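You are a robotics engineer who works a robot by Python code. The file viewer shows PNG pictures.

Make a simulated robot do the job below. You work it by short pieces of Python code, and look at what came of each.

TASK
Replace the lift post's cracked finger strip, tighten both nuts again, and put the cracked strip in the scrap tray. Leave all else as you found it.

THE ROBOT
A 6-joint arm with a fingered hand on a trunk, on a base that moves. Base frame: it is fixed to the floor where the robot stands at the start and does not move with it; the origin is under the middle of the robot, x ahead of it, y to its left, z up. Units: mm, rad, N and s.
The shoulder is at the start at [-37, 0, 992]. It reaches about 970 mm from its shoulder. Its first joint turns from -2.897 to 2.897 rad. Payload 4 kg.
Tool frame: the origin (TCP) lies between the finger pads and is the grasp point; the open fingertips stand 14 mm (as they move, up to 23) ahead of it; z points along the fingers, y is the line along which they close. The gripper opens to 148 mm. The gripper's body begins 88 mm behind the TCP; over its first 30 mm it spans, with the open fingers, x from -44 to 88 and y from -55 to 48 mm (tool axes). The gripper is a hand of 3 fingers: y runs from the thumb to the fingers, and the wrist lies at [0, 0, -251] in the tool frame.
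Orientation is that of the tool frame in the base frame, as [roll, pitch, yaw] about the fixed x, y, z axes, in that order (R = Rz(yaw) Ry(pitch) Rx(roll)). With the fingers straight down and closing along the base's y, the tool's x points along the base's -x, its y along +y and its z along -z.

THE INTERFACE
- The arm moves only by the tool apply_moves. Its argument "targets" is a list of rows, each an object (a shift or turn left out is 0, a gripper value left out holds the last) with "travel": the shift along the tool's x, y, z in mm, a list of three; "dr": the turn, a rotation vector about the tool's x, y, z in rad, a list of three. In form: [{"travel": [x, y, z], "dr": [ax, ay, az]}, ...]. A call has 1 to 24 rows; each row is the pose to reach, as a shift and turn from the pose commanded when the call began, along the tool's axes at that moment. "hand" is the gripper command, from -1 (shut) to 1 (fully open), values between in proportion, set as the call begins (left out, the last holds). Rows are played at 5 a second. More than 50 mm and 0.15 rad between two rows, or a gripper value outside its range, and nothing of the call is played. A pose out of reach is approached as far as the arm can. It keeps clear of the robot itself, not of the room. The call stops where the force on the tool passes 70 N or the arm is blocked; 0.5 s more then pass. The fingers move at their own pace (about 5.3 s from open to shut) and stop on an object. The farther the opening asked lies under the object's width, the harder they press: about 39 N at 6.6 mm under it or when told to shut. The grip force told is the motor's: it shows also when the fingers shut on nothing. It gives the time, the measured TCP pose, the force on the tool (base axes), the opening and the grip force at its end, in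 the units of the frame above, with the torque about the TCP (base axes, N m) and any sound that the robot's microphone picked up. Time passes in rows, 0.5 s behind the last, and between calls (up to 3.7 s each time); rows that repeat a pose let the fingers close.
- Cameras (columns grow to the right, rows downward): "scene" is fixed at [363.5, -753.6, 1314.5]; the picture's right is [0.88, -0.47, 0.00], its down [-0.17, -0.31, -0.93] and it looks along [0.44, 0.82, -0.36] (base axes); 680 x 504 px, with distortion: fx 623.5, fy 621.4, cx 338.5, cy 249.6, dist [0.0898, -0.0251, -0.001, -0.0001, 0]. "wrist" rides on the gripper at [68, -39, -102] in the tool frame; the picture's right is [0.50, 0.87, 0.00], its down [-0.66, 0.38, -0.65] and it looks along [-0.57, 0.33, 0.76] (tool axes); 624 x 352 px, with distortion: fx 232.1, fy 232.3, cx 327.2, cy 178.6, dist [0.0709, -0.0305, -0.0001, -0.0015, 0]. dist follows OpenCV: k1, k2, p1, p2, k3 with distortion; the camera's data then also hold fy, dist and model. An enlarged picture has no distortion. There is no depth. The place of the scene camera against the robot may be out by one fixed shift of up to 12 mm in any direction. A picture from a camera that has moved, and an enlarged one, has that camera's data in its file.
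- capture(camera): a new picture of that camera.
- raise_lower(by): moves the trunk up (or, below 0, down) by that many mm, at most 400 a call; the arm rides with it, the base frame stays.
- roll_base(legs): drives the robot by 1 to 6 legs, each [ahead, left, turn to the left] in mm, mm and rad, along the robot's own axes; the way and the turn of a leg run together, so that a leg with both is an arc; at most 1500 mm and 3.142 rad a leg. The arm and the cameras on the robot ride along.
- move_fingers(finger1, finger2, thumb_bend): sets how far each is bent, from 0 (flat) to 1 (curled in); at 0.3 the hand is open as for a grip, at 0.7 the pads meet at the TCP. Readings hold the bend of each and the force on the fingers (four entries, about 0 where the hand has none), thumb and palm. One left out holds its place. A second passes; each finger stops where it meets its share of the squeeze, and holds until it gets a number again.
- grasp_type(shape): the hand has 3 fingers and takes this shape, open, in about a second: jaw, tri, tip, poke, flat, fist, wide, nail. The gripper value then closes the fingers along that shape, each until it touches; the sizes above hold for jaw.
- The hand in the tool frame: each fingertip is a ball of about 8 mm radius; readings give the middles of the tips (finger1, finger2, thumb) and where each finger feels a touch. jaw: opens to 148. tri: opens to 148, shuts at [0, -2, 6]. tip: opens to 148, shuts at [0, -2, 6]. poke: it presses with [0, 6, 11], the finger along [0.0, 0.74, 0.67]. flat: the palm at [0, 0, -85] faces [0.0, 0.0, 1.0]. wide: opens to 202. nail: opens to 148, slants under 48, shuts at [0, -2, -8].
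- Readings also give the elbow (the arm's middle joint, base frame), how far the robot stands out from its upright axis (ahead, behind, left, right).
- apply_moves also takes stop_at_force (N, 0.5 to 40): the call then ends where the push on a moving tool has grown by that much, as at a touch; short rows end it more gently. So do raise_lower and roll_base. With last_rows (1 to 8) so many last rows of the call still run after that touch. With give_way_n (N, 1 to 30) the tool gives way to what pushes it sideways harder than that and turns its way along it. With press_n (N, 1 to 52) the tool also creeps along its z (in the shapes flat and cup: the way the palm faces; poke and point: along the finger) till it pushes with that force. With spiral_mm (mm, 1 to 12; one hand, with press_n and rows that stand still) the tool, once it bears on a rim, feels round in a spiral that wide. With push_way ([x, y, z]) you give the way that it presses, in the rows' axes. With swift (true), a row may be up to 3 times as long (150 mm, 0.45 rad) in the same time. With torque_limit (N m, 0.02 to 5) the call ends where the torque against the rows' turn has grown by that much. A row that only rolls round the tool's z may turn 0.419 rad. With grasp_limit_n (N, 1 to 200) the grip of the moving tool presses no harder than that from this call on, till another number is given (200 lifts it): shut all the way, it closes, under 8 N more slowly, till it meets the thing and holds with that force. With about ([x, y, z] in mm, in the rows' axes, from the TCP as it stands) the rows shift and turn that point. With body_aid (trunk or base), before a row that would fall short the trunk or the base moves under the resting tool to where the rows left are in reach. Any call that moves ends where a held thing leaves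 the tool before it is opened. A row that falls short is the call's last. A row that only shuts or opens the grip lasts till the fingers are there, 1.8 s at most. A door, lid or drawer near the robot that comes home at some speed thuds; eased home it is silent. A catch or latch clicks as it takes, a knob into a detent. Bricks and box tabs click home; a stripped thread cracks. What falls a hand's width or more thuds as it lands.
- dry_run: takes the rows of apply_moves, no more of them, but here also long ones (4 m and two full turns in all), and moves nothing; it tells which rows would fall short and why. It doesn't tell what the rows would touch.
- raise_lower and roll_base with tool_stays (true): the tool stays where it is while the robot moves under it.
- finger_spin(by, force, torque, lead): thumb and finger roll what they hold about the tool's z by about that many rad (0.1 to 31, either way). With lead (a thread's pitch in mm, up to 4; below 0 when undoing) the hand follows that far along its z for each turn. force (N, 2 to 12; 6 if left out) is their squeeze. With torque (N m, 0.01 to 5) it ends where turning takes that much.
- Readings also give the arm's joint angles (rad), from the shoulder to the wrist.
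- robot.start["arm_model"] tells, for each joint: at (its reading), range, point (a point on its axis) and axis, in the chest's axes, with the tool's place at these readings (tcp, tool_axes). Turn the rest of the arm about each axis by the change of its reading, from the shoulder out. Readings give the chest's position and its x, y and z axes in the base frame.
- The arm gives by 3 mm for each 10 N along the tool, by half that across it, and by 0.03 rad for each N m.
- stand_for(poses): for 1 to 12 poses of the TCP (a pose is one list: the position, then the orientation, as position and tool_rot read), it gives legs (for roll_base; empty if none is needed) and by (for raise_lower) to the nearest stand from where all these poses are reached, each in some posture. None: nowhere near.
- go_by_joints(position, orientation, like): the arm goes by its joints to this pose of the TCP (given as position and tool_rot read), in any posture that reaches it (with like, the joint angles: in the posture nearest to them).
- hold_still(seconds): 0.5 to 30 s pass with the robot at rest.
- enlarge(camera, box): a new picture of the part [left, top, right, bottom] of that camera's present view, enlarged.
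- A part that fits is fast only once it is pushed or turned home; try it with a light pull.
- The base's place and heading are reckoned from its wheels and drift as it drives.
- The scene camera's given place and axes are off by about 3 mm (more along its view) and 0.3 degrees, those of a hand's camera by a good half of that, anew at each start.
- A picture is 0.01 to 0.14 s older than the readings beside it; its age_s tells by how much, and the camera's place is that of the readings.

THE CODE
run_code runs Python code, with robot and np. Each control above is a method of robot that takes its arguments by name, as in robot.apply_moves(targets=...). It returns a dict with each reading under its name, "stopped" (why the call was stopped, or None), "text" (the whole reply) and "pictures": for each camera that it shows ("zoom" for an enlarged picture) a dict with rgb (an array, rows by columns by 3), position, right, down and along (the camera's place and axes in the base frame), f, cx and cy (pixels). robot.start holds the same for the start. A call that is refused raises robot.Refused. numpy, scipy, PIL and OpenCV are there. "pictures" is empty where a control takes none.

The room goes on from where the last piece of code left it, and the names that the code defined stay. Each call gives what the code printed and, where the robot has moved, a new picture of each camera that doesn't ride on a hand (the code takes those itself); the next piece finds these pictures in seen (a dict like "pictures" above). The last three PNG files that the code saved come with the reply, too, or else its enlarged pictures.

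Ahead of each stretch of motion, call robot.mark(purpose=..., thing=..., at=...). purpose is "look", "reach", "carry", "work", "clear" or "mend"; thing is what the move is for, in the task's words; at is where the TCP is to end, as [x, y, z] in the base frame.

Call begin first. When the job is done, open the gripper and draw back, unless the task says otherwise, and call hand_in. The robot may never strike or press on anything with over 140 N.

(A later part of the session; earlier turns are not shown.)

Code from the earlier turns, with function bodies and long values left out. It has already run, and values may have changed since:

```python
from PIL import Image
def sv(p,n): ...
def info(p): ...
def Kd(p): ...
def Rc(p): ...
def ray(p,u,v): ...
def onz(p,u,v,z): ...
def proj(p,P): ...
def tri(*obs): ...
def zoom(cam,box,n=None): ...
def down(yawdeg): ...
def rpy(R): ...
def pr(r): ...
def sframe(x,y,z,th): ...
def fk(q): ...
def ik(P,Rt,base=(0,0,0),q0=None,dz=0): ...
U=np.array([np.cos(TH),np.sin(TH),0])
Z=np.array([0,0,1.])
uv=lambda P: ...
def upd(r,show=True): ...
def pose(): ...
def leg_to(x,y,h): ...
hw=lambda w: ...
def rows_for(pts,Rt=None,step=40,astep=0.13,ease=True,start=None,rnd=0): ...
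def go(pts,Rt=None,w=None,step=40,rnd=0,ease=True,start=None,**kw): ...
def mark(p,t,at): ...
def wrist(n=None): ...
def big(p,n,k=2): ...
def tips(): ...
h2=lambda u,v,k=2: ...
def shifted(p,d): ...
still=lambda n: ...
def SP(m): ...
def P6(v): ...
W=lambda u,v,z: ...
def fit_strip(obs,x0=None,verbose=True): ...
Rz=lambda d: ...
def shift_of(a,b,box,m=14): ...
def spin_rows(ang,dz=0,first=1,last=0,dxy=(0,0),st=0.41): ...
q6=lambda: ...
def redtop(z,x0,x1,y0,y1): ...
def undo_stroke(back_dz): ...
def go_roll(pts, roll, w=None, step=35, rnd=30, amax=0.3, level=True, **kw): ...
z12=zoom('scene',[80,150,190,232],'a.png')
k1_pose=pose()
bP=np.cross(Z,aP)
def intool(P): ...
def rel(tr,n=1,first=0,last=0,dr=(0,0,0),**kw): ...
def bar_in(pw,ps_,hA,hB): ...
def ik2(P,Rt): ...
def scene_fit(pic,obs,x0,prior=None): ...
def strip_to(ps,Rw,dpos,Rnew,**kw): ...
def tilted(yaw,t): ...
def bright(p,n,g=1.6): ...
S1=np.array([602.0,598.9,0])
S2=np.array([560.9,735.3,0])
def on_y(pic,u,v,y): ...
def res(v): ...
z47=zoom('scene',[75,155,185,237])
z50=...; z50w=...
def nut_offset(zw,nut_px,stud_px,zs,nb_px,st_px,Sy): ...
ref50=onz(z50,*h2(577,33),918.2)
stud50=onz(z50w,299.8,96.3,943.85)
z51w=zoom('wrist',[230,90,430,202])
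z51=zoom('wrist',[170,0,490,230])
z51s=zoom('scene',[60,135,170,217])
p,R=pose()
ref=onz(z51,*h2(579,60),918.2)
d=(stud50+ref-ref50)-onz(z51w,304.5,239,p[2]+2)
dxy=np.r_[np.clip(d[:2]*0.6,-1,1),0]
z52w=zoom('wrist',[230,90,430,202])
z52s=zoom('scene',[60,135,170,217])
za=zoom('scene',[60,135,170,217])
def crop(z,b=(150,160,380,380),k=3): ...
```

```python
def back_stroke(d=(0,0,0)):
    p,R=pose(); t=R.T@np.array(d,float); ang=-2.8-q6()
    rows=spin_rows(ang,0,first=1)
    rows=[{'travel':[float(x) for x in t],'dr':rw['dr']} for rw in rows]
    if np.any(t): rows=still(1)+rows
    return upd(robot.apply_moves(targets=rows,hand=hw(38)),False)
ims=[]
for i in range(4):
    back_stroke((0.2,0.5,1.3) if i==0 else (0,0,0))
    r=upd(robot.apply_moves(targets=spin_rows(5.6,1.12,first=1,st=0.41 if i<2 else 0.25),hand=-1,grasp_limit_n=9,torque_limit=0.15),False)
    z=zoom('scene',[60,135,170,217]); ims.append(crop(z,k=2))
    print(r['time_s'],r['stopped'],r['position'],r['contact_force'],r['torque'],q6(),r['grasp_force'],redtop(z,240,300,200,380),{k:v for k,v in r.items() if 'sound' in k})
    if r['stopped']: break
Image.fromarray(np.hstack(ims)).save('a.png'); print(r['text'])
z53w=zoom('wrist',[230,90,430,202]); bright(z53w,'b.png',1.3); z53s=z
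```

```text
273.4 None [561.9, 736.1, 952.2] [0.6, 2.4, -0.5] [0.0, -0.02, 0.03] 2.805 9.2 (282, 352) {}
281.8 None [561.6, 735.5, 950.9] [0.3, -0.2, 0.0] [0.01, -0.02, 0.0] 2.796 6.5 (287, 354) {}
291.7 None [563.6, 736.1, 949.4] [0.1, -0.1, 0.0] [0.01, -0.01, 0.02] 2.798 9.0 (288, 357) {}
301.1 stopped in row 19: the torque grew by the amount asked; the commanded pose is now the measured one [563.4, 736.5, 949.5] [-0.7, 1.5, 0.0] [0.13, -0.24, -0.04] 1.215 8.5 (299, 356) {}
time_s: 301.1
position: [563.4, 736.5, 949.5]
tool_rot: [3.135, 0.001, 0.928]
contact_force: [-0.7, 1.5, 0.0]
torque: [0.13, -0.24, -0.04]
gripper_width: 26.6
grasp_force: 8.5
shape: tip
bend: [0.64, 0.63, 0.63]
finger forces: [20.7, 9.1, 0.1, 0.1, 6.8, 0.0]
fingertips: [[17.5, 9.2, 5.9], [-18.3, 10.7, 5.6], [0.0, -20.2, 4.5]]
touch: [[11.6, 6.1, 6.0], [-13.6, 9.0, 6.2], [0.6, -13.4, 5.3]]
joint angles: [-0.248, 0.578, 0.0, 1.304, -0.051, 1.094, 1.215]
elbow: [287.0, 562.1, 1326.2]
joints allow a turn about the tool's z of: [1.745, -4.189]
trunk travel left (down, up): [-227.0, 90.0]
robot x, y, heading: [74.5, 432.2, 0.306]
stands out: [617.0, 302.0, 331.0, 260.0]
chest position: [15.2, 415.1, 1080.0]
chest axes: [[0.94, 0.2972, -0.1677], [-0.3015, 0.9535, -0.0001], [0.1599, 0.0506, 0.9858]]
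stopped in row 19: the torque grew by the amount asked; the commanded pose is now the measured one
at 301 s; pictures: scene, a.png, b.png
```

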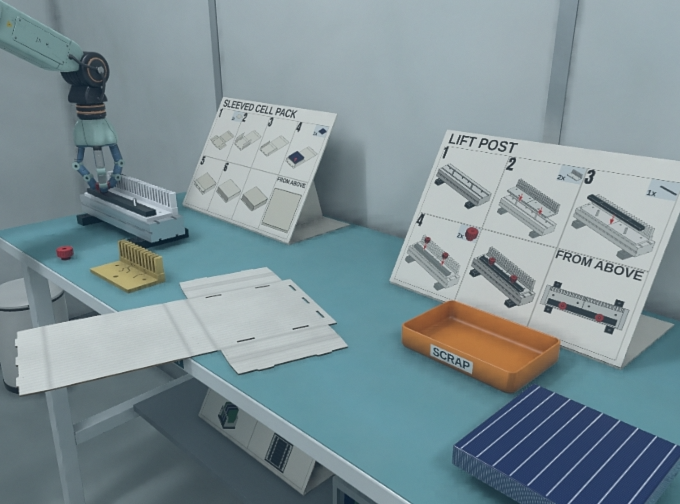

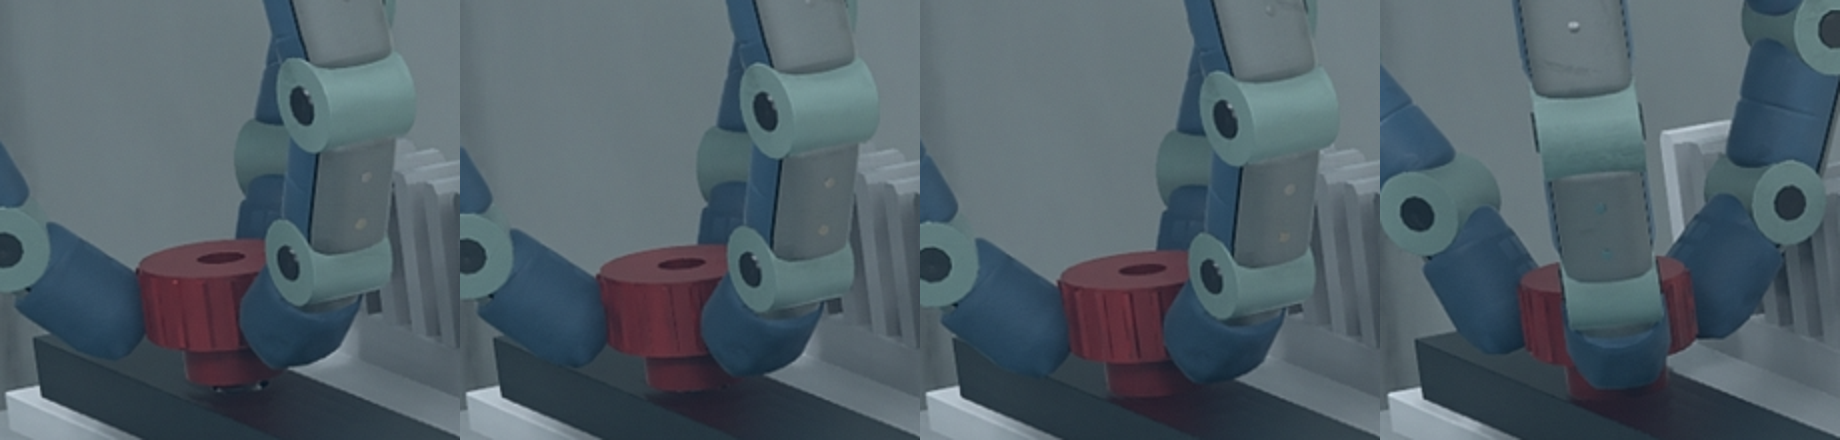

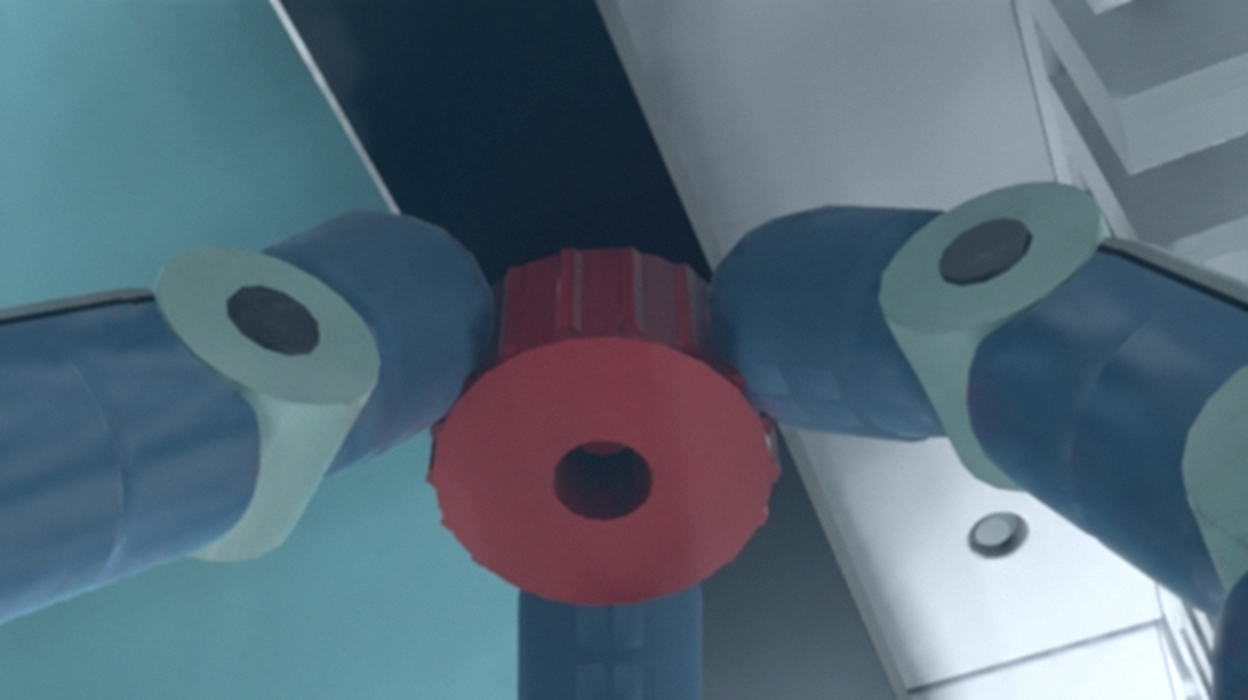

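```python
mark('mend','far nut',S2+Z*953)
p,R=pose(); t=R.T@(-1.2*bP+0.8*Z)
r=upd(robot.apply_moves(targets=[{'travel':list(map(float,t)),'dr':[0,0,-0.13*i]} for i in range(1,7)]))
p,R=pose(); t=R.T@(-0.3*bP+2.6*Z)
r=rel(t,n=2,first=1,dr=(0,0,-0.2),hand=hw(35))
z54s=zoom('scene',[75,155,185,237]); bright(z54s,'a.png',1.2); z54w=zoom('wrist',[170,0,490,260]); bright(z54w,'b.png',1.2)
print('post',shift_of(z47,z54s,(460,400,660,490)),'far foot',shift_of(z47,z54s,(15,350,120,450)),'white strip',shift_of(z47,z54s,(55,228,80,262),5),'teeth',shift_of(z47,z54s,(330,140,420,250)))
```

```text
t 302.6 stop None pos [561.9, 734.3, 950.5] rot [-3.138, 0.003, 1.716] F [2.1, -2.7, 0.5] T [0.02, -0.05, -0.02] w 27.6 g 8.9 ff [8.2, 7.2, 0.0, 0.0, 6.1, 0.1] tips [[17.3, 12.7, 5.8], [-17.6, 8.1, 4.8], [0.0, -20.2, 4.5]] q [-0.244, 0.578, 0.0, 1.304, -0.045, 1.101, 0.426] base [74.5, 432.1, 0.306]
   extra {'touch': [[12.4, 10.4, 6.3], [-12.8, 4.9, 5.1], [0.2, -13.5, 4.1]], "joints allow a turn about the tool's z of": [2.443, -3.316]}
t 304.3 stop None pos [560.7, 735.8, 953.0] rot [-3.138, 0.002, 1.91] F [-0.2, 0.3, -0.1] T [0.0, 0.01, 0.03] w 35.1 g 0.0 ff [0.0, 0.1, 0.1, 0.0, 0.0, 0.0] tips [[21.1, 12.9, 5.8], [-21.9, 11.2, 5.8], [-0.2, -24.9, 4.5]] q [-0.246, 0.574, 0.0, 1.302, -0.047, 1.108, 0.23] base [74.5, 432.2, 0.306]
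   extra {"joints allow a turn about the tool's z of": [2.793, -3.142]}
post (array([0., 0.]), 0.99) far foot (array([0., 0.]), 0.96) white strip (array([0.  , 0.25]), 0.96) teeth (array([0., 0.]), 0.81)
at 304 s; pictures: scene, a.png, b.png
```

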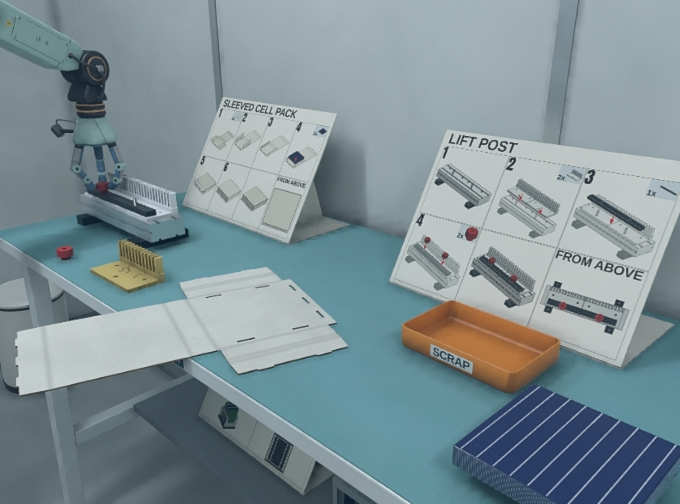

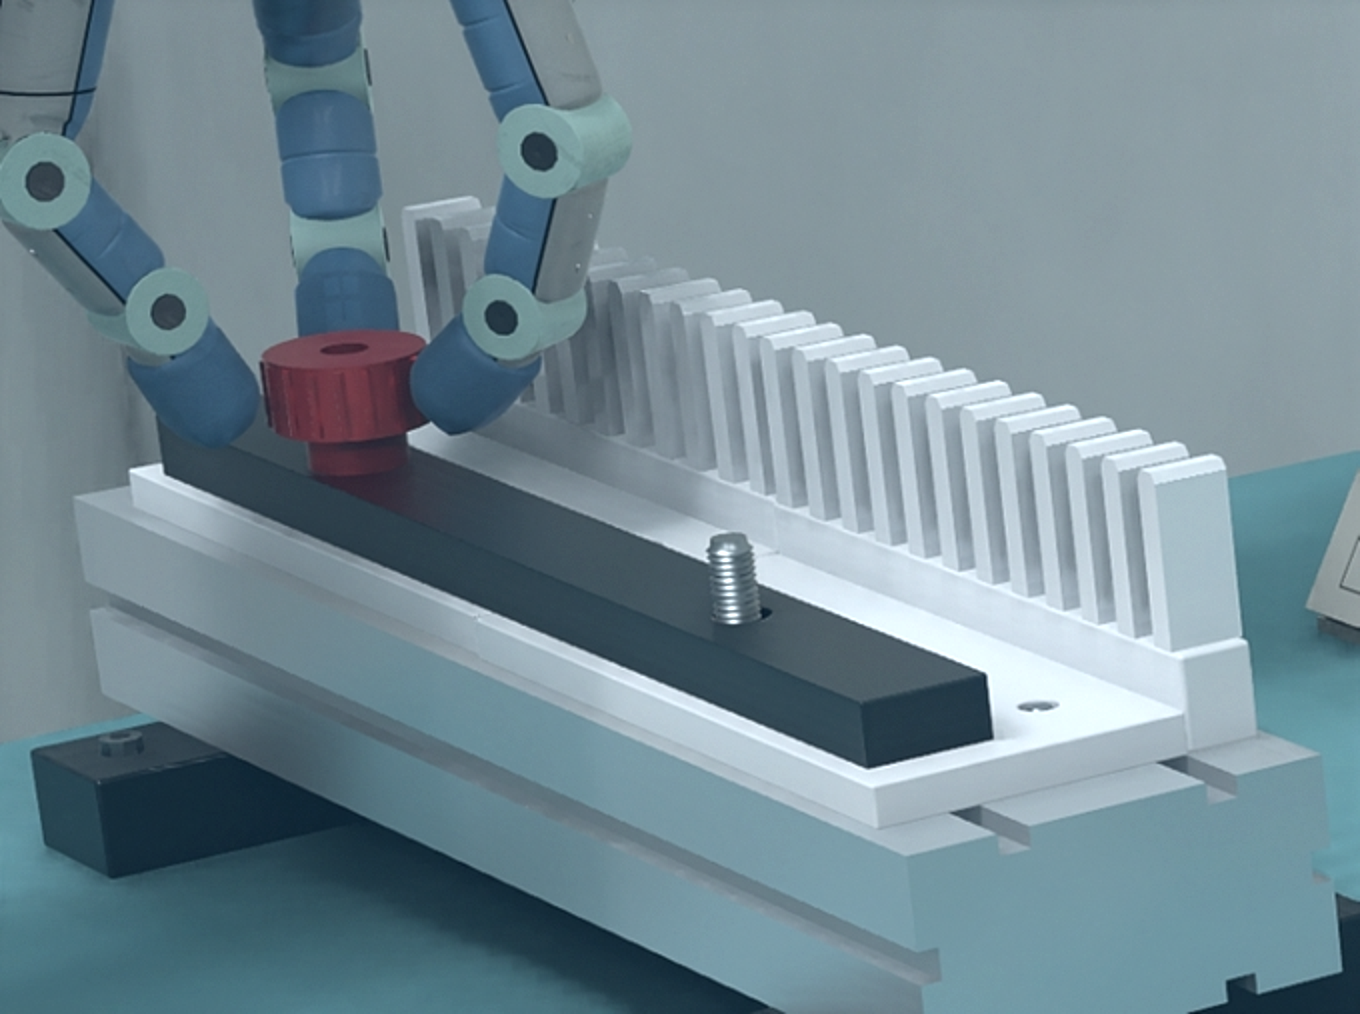

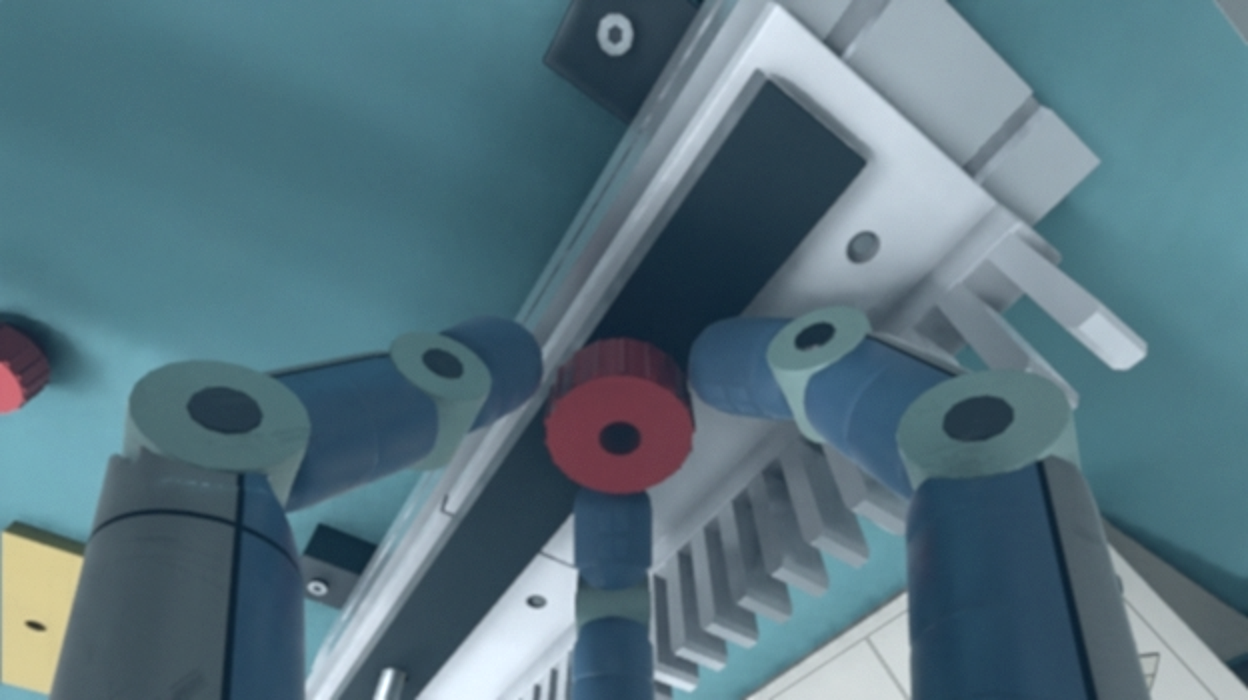

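```python
mark('work','far nut',S2+Z*952.5)
r=upd(robot.apply_moves(targets=spin_rows(2.55,0.4,first=2,st=0.125),hand=-1,grasp_limit_n=15,torque_limit=0.2))
z55s=zoom('scene',[75,155,185,237]); bright(z55s,'a.png',1.2); z55w=zoom('wrist',[230,90,430,202]); bright(z55w,'b.png',1.3)
```

```text
t 308.0 stop stopped in row 11: the torque grew by the amount asked; the commanded pose is now the measured one pos [560.9, 735.4, 952.1] rot [-3.138, -0.002, 0.959] F [0.2, -0.2, 0.8] T [0.03, -0.04, 0.23] w 25.0 g 15.3 ff [15.0, 14.5, 0.0, 0.0, 13.6, 0.0] tips [[17.4, 9.4, 5.7], [-16.3, 11.7, 5.5], [-0.3, -19.5, 4.9]] q [-0.244, 0.572, 0.0, 1.307, -0.042, 1.098, 1.178] base [74.5, 432.2, 0.306]
   extra {'touch': [[13.2, 6.8, 6.4], [-12.2, 7.9, 4.9], [-0.4, -13.7, 4.5]], "joints allow a turn about the tool's z of": [1.745, -4.189], 'stopped in row 11': 'the torque grew by the amount asked; the commanded pose is now the measured one'}
at 308 s; pictures: scene, a.png, b.png
```

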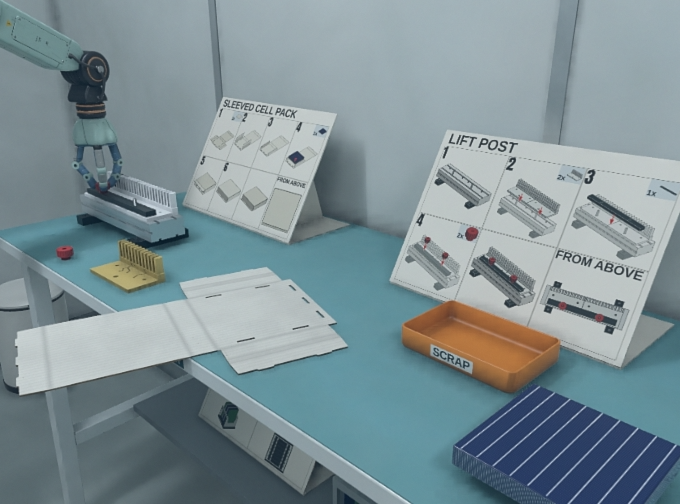

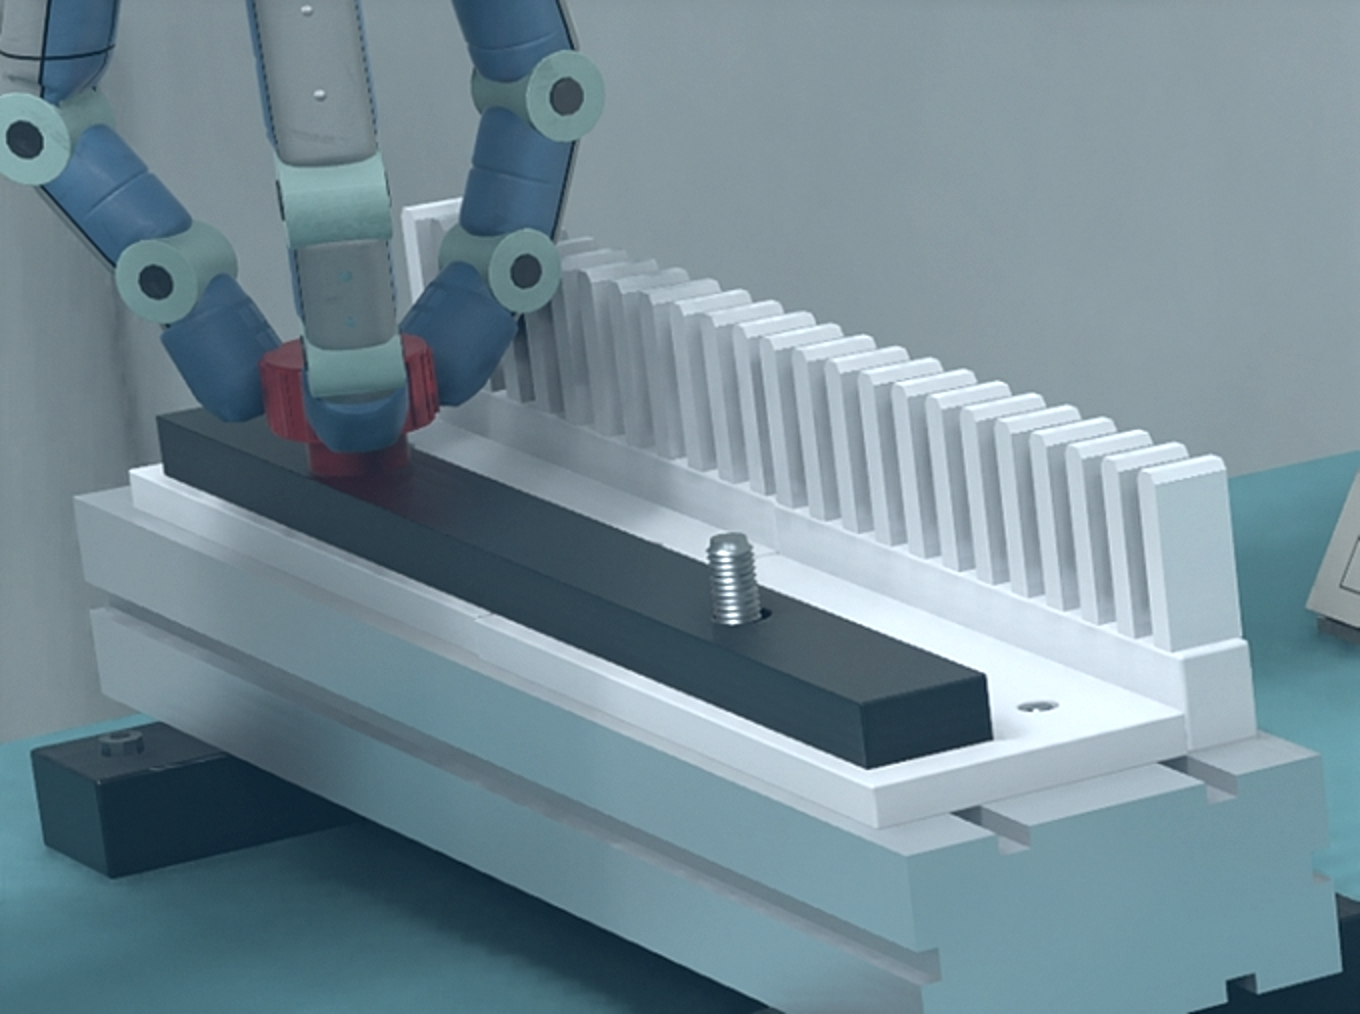

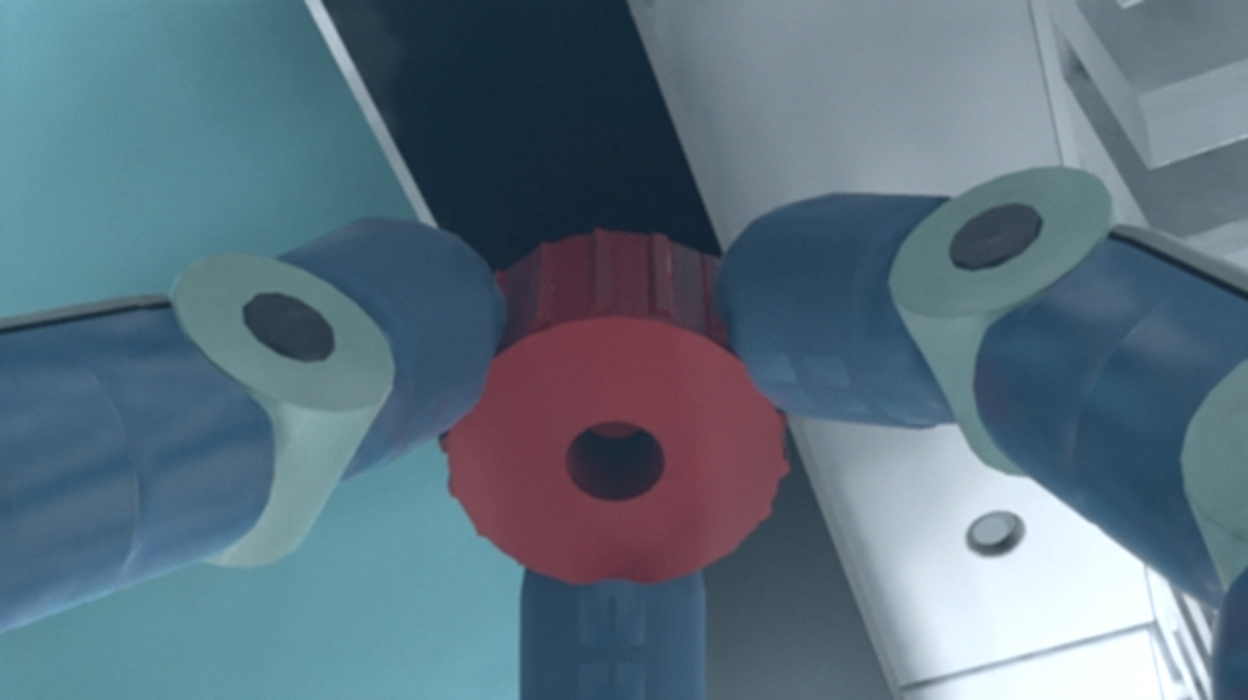

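```python
r=upd(robot.apply_moves(targets=spin_rows(0.5,0.05,first=1,st=0.05),grasp_limit_n=20,torque_limit=0.2)); print(r['text'][-300:])
z56s=zoom('scene',[75,155,185,237]); z56w=zoom('wrist',[230,90,430,202]); bright(z56w,'b.png',1.3)
print('post',shift_of(z47,z56s,(460,400,660,490)),'far foot',shift_of(z47,z56s,(15,350,120,450)))
```

```text
t 311.5 stop stopped in row 10: the torque grew by the amount asked; the commanded pose is now the measured one pos [561.4, 735.8, 952.1] rot [-3.139, -0.004, 0.571] F [0.5, -0.1, 1.1] T [0.0, 0.0, 0.4] w 24.5 g 19.6 ff [19.0, 19.4, 0.0, 0.0, 19.0, 0.1] tips [[15.5, 11.2, 5.7], [-16.9, 10.5, 5.2], [-0.1, -17.8, 4.5]] q [-0.246, 0.572, 0.0, 1.307, -0.044, 1.094, 1.569] base [74.5, 432.2, 0.306]
   extra {'touch': [[12.7, 9.0, 6.9], [-13.2, 6.5, 4.7], [0.0, -14.2, 6.1]], "joints allow a turn about the tool's z of": [1.396, -4.538], 'stopped in row 10': 'the torque grew by the amount asked; the commanded pose is now the measured one'}
y, heading: [74.5, 432.2, 0.306]
stands out: [635.0, 302.0, 330.0, 260.0]
chest position: [15.4, 415.1, 1080.0]
chest axes: [[0.9399, 0.2972, -0.1679], [-0.3015, 0.9535, 0.0], [0.1601, 0.0506, 0.9858]]
stopped in row 10: the torque grew by the amount asked; the commanded pose is now the measured one
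post (array([0., 0.]), 0.99) far foot (array([0., 0.]), 0.96)
at 312 s; pictures: scene, b.png
```

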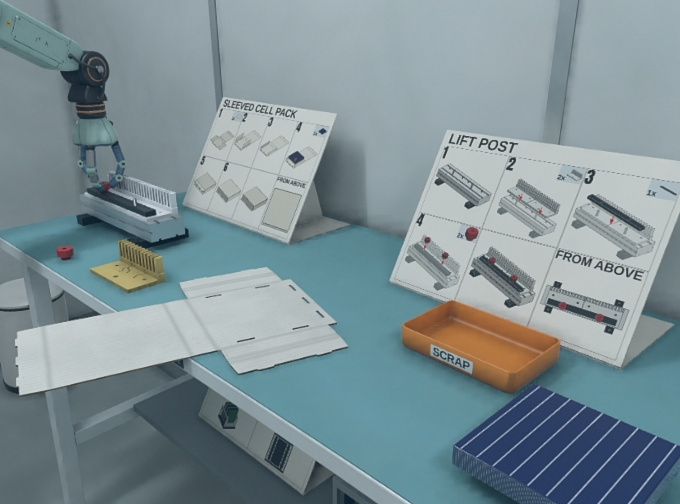

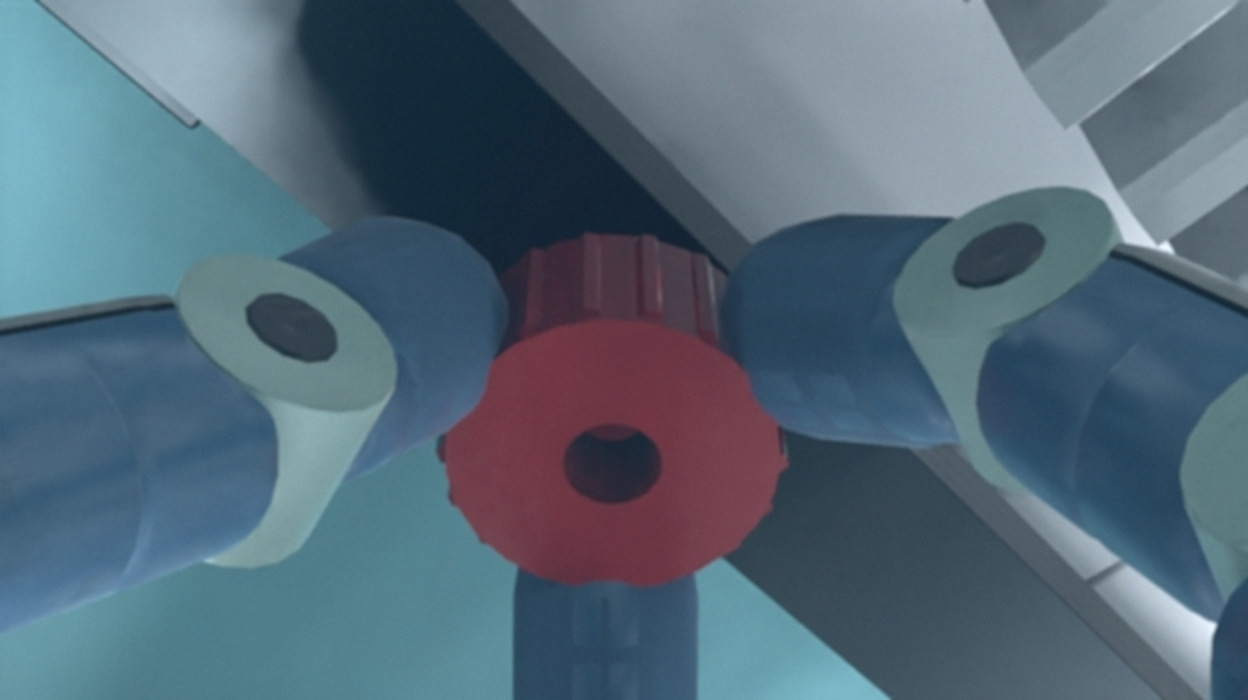

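```python
zn=zoom('scene',[80,150,190,232])
Image.fromarray(np.hstack([crop(z12,(20,170,230,310),4),crop(zn,(20,170,230,310),4)])).save('a.png')
Image.fromarray(np.hstack([crop(z55w,(210,100,410,300),4),crop(z56w,(210,100,410,300),4)])).point(lambda v:min(255,int(v*2))).save('b.png')
```

```text
at 312 s; pictures: a.png, b.png
```

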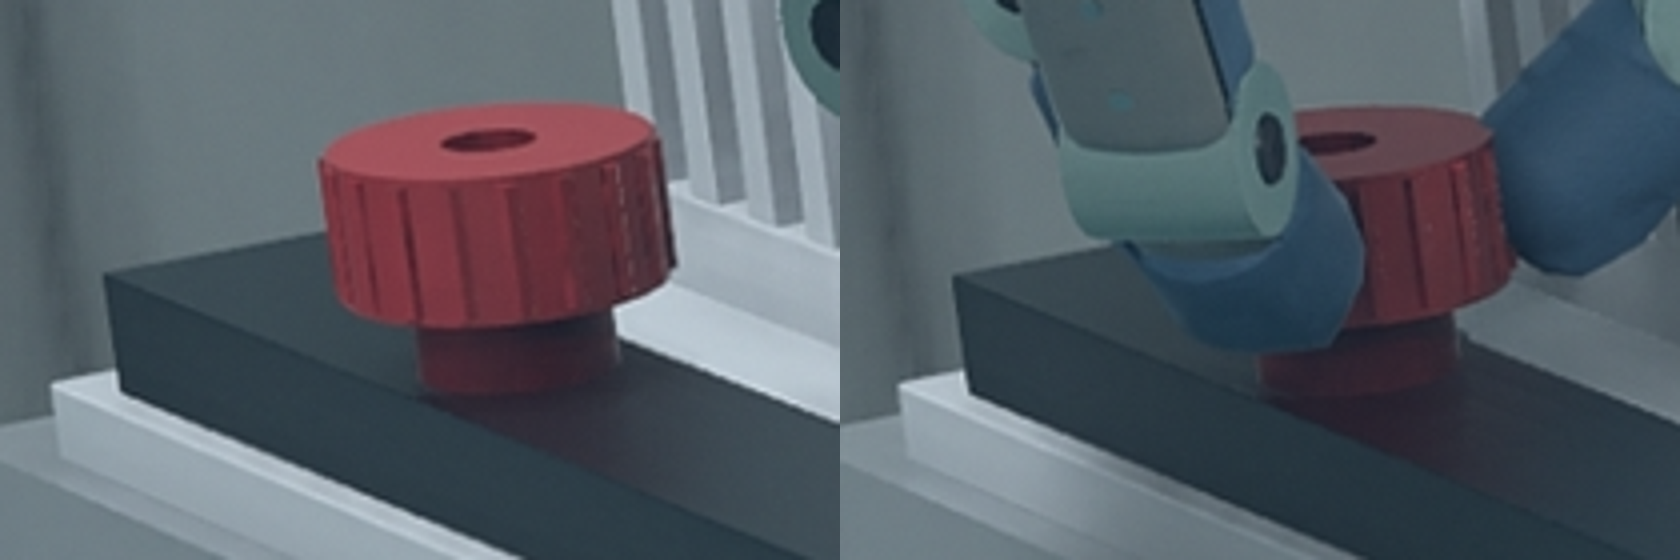

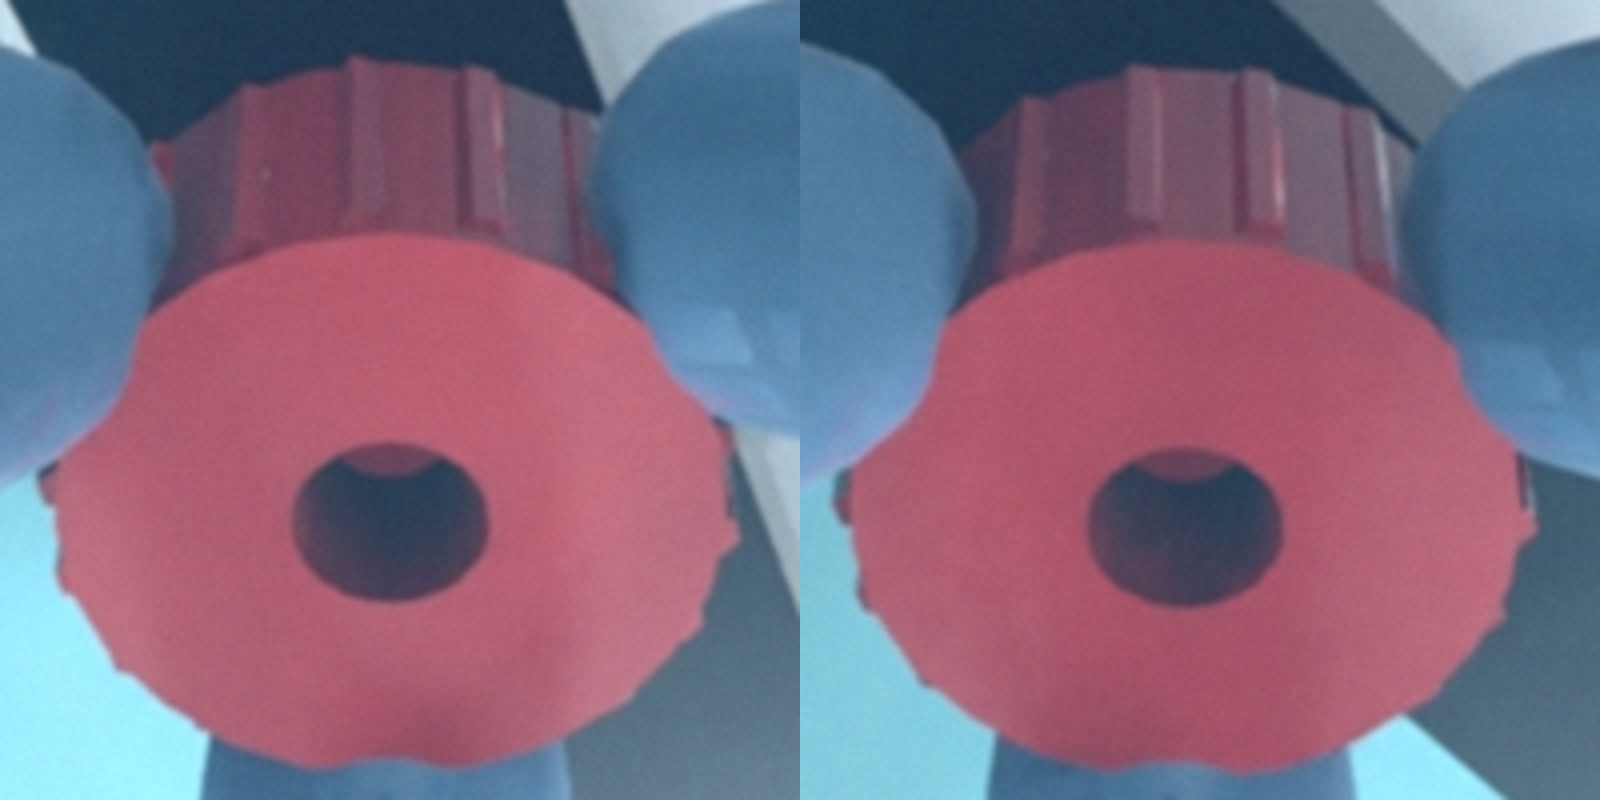

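```python
p,R=pose()
mark('clear','far nut',p+Z*30)
r=rel((0,0,-24),n=3,first=1,hand=hw(34))
G=np.r_[k1_pose[0][:2],0]+np.array([-1.5,-0.5,0])
mark('reach','near nut',G+Z*872.5)
p,R=pose()
r=go([p+Z*12-U*15,G+Z*965,G+Z*897],down(60),w=46,rnd=40,step=28)
z57w=zoom('wrist',[230,60,430,172]); bright(z57w,'b.png',1.3); z57=zoom('scene',[80,150,190,232]); bright(z57,'c.png',1.2)
print('nut',shift_of(z12,z57,(105,197,180,245),5),'ext',shift_of(z12,z57,(6,290,120,370),5),'post',shift_of(z12,z57,(420,440,600,490),5))
```

```text
t 313.4 stop None pos [561.6, 736.2, 976.7] rot [-3.14, -0.004, 0.559] F [0.0, -0.5, 0.0] T [-0.02, 0.0, 0.03] w 34.3 g 0.1 ff [0.0, 0.0, 0.0, 0.0, 0.0, 0.1] tips [[22.1, 13.3, 6.1], [-21.0, 12.0, 6.5], [0.6, -25.0, 5.9]] q [-0.248, 0.546, 0.0, 1.283, -0.044, 1.147, 1.58] base [74.5, 432.2, 0.306]
   extra {"joints allow a turn about the tool's z of": [1.396, -4.538]}
t 317.8 stop None pos [448.2, 547.8, 898.6] rot [3.14, -0.003, 2.612] F [-0.1, 0.3, 0.1] T [0.03, -0.01, -0.02] w 46.5 g 0.2 ff [0.1, 0.0, 0.0, 0.1, 0.1, 0.0] tips [[25.7, 15.9, 5.9], [-27.2, 15.1, 5.9], [0.2, -30.2, 5.6]] q [0.012, 0.248, 0.0, 2.08, 0.009, 0.646, -0.754] base [74.5, 432.2, 0.306]
   extra {"joints allow a turn about the tool's z of": [3.665, -2.269]}
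nut (array([2., 0.]), 0.94) ext (array([5. , 1.5]), 0.75) post (array([-0.25, -0.25]), 0.67)
at 318 s; pictures: scene, b.png, c.png
```

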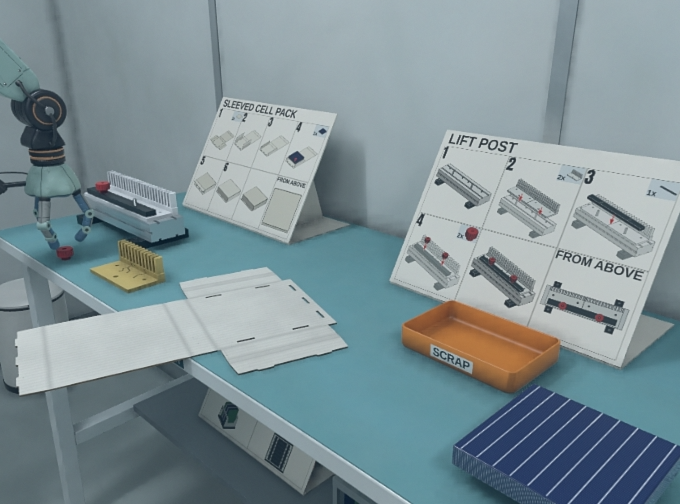

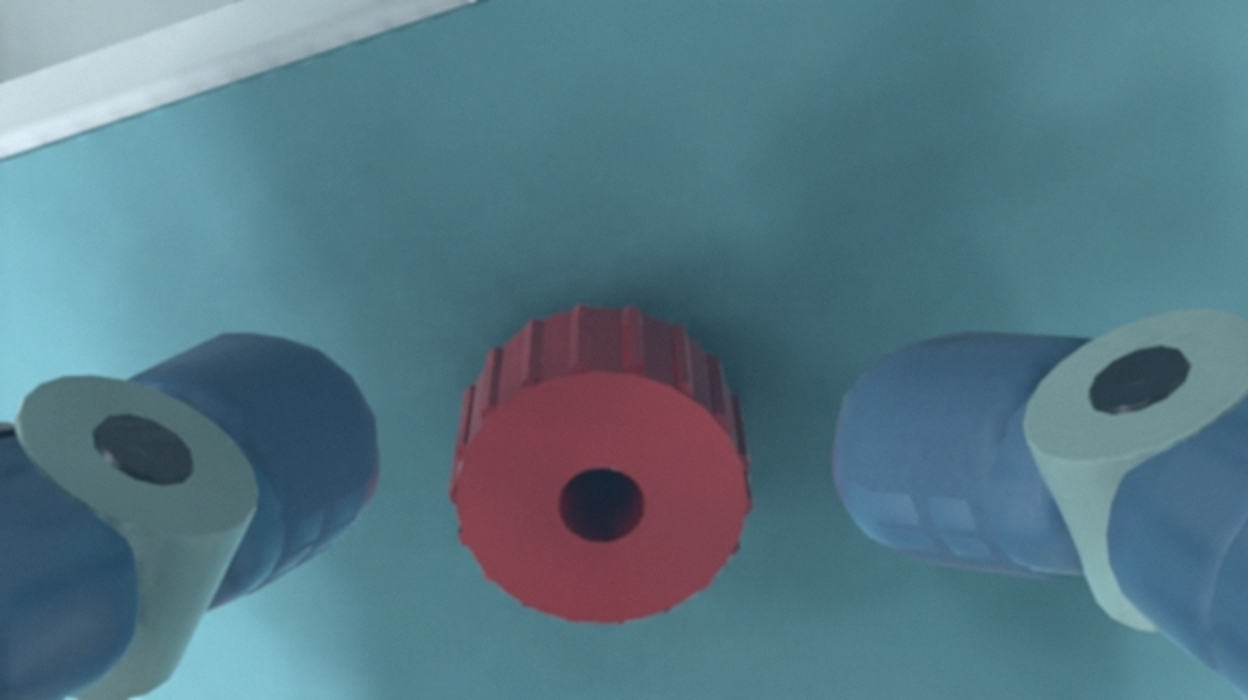

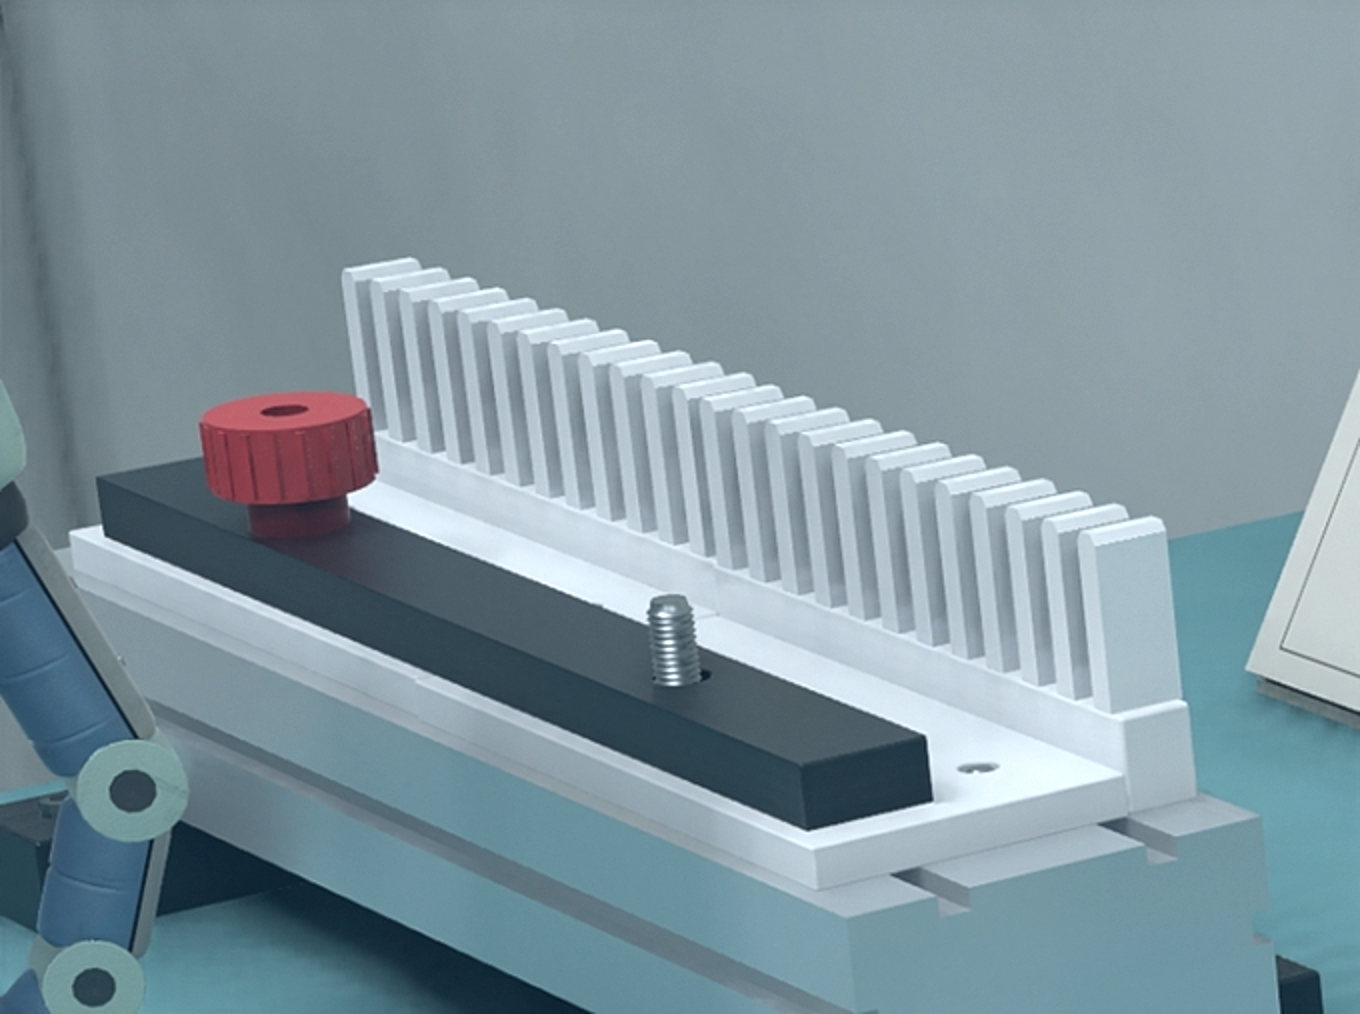

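```python
n=onz(z57w,*h2(602,505),872.2); print(n,intool(n))
G=np.r_[n[:2],0]
r=go([G+Z*885,G+Z*873.2],down(60),step=10)
z58w=zoom('wrist',[230,90,430,202])
r=upd(robot.apply_moves(targets=still(2),hand=-1,grasp_limit_n=10))
z59w=zoom('wrist',[230,90,430,202]); nut_grip_pose=pose()
if r['gripper_width']>20 and r['grasp_force']>4:
    mark('carry','near nut',S1+Z*957)
    p,R=pose()
    r=go([p+Z*115,S1+Z*1000-U*25,S1+Z*992+np.array([1.0,0,0])],down(175),rnd=50,step=26)
    z60w=zoom('wrist',[230,90,430,202]); z60=zoom('wrist',[170,0,490,230]); bright(z60,'a.png',1.3); z60s=zoom('scene',[80,150,190,232])
    bright(z60w,'b.png',1.5); Image.fromarray(crop(z60s,(210,140,440,360),4)).save('c.png')
```

```text
[448.29 549.41 872.2 ] [ 0.66  1.39 26.4 ]
t 318.9 stop None pos [447.8, 550.5, 871.5] rot [-3.14, 0.003, 2.622] F [-0.8, 0.7, 0.8] T [-0.03, 0.02, 0.05] w 46.5 g 0.0 ff [0.0, 0.1, 0.0, 0.1, 0.0, 0.1] tips [[25.7, 15.9, 5.9], [-27.2, 15.1, 5.9], [0.2, -30.2, 5.6]] q [0.003, 0.302, 0.0, 2.094, -0.005, 0.574, -0.744] base [74.5, 432.2, 0.306]
   extra {"joints allow a turn about the tool's z of": [3.665, -2.269]}
t 320.6 stop None pos [448.0, 550.6, 871.8] rot [-3.141, 0.005, 2.622] F [0.6, 0.4, -1.2] T [-0.03, 0.02, -0.03] w 25.2 g 6.8 ff [6.1, 6.6, 0.0, 0.1, 6.4, 0.1] tips [[17.3, 9.2, 3.8], [-18.4, 11.4, 6.2], [0.1, -21.2, 6.1]] q [0.003, 0.302, 0.0, 2.094, -0.005, 0.574, -0.744] base [74.5, 432.2, 0.306]
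   extra {'mean force': [-0.1, -0.12, 0.19], 'touch': [[10.5, 7.2, 6.6], [-14.1, 8.3, 6.0], [0.1, -14.8, 5.9]], "joints allow a turn about the tool's z of": [3.665, -2.269]}
t 324.9 stop None pos [604.1, 598.1, 989.1] rot [-3.141, -0.005, -1.66] F [0.5, 0.6, -0.5] T [0.01, 0.03, -0.02] w 25.2 g 6.8 ff [5.1, 6.4, 0.1, 0.1, 6.4, 0.0] tips [[17.5, 8.5, 5.4], [-17.6, 10.2, 6.0], [0.1, -21.2, 6.1]] q [0.005, 0.483, 0.0, 1.347, -0.003, 1.143, -2.749] base [74.5, 432.2, 0.306]
   extra {'touch': [[12.1, 5.5, 6.2], [-13.2, 7.7, 6.4], [0.6, -15.3, 6.4]], "joints allow a turn about the tool's z of": [5.76, -0.175]}
at 325 s; pictures: scene, a.png, b.png, c.png
```

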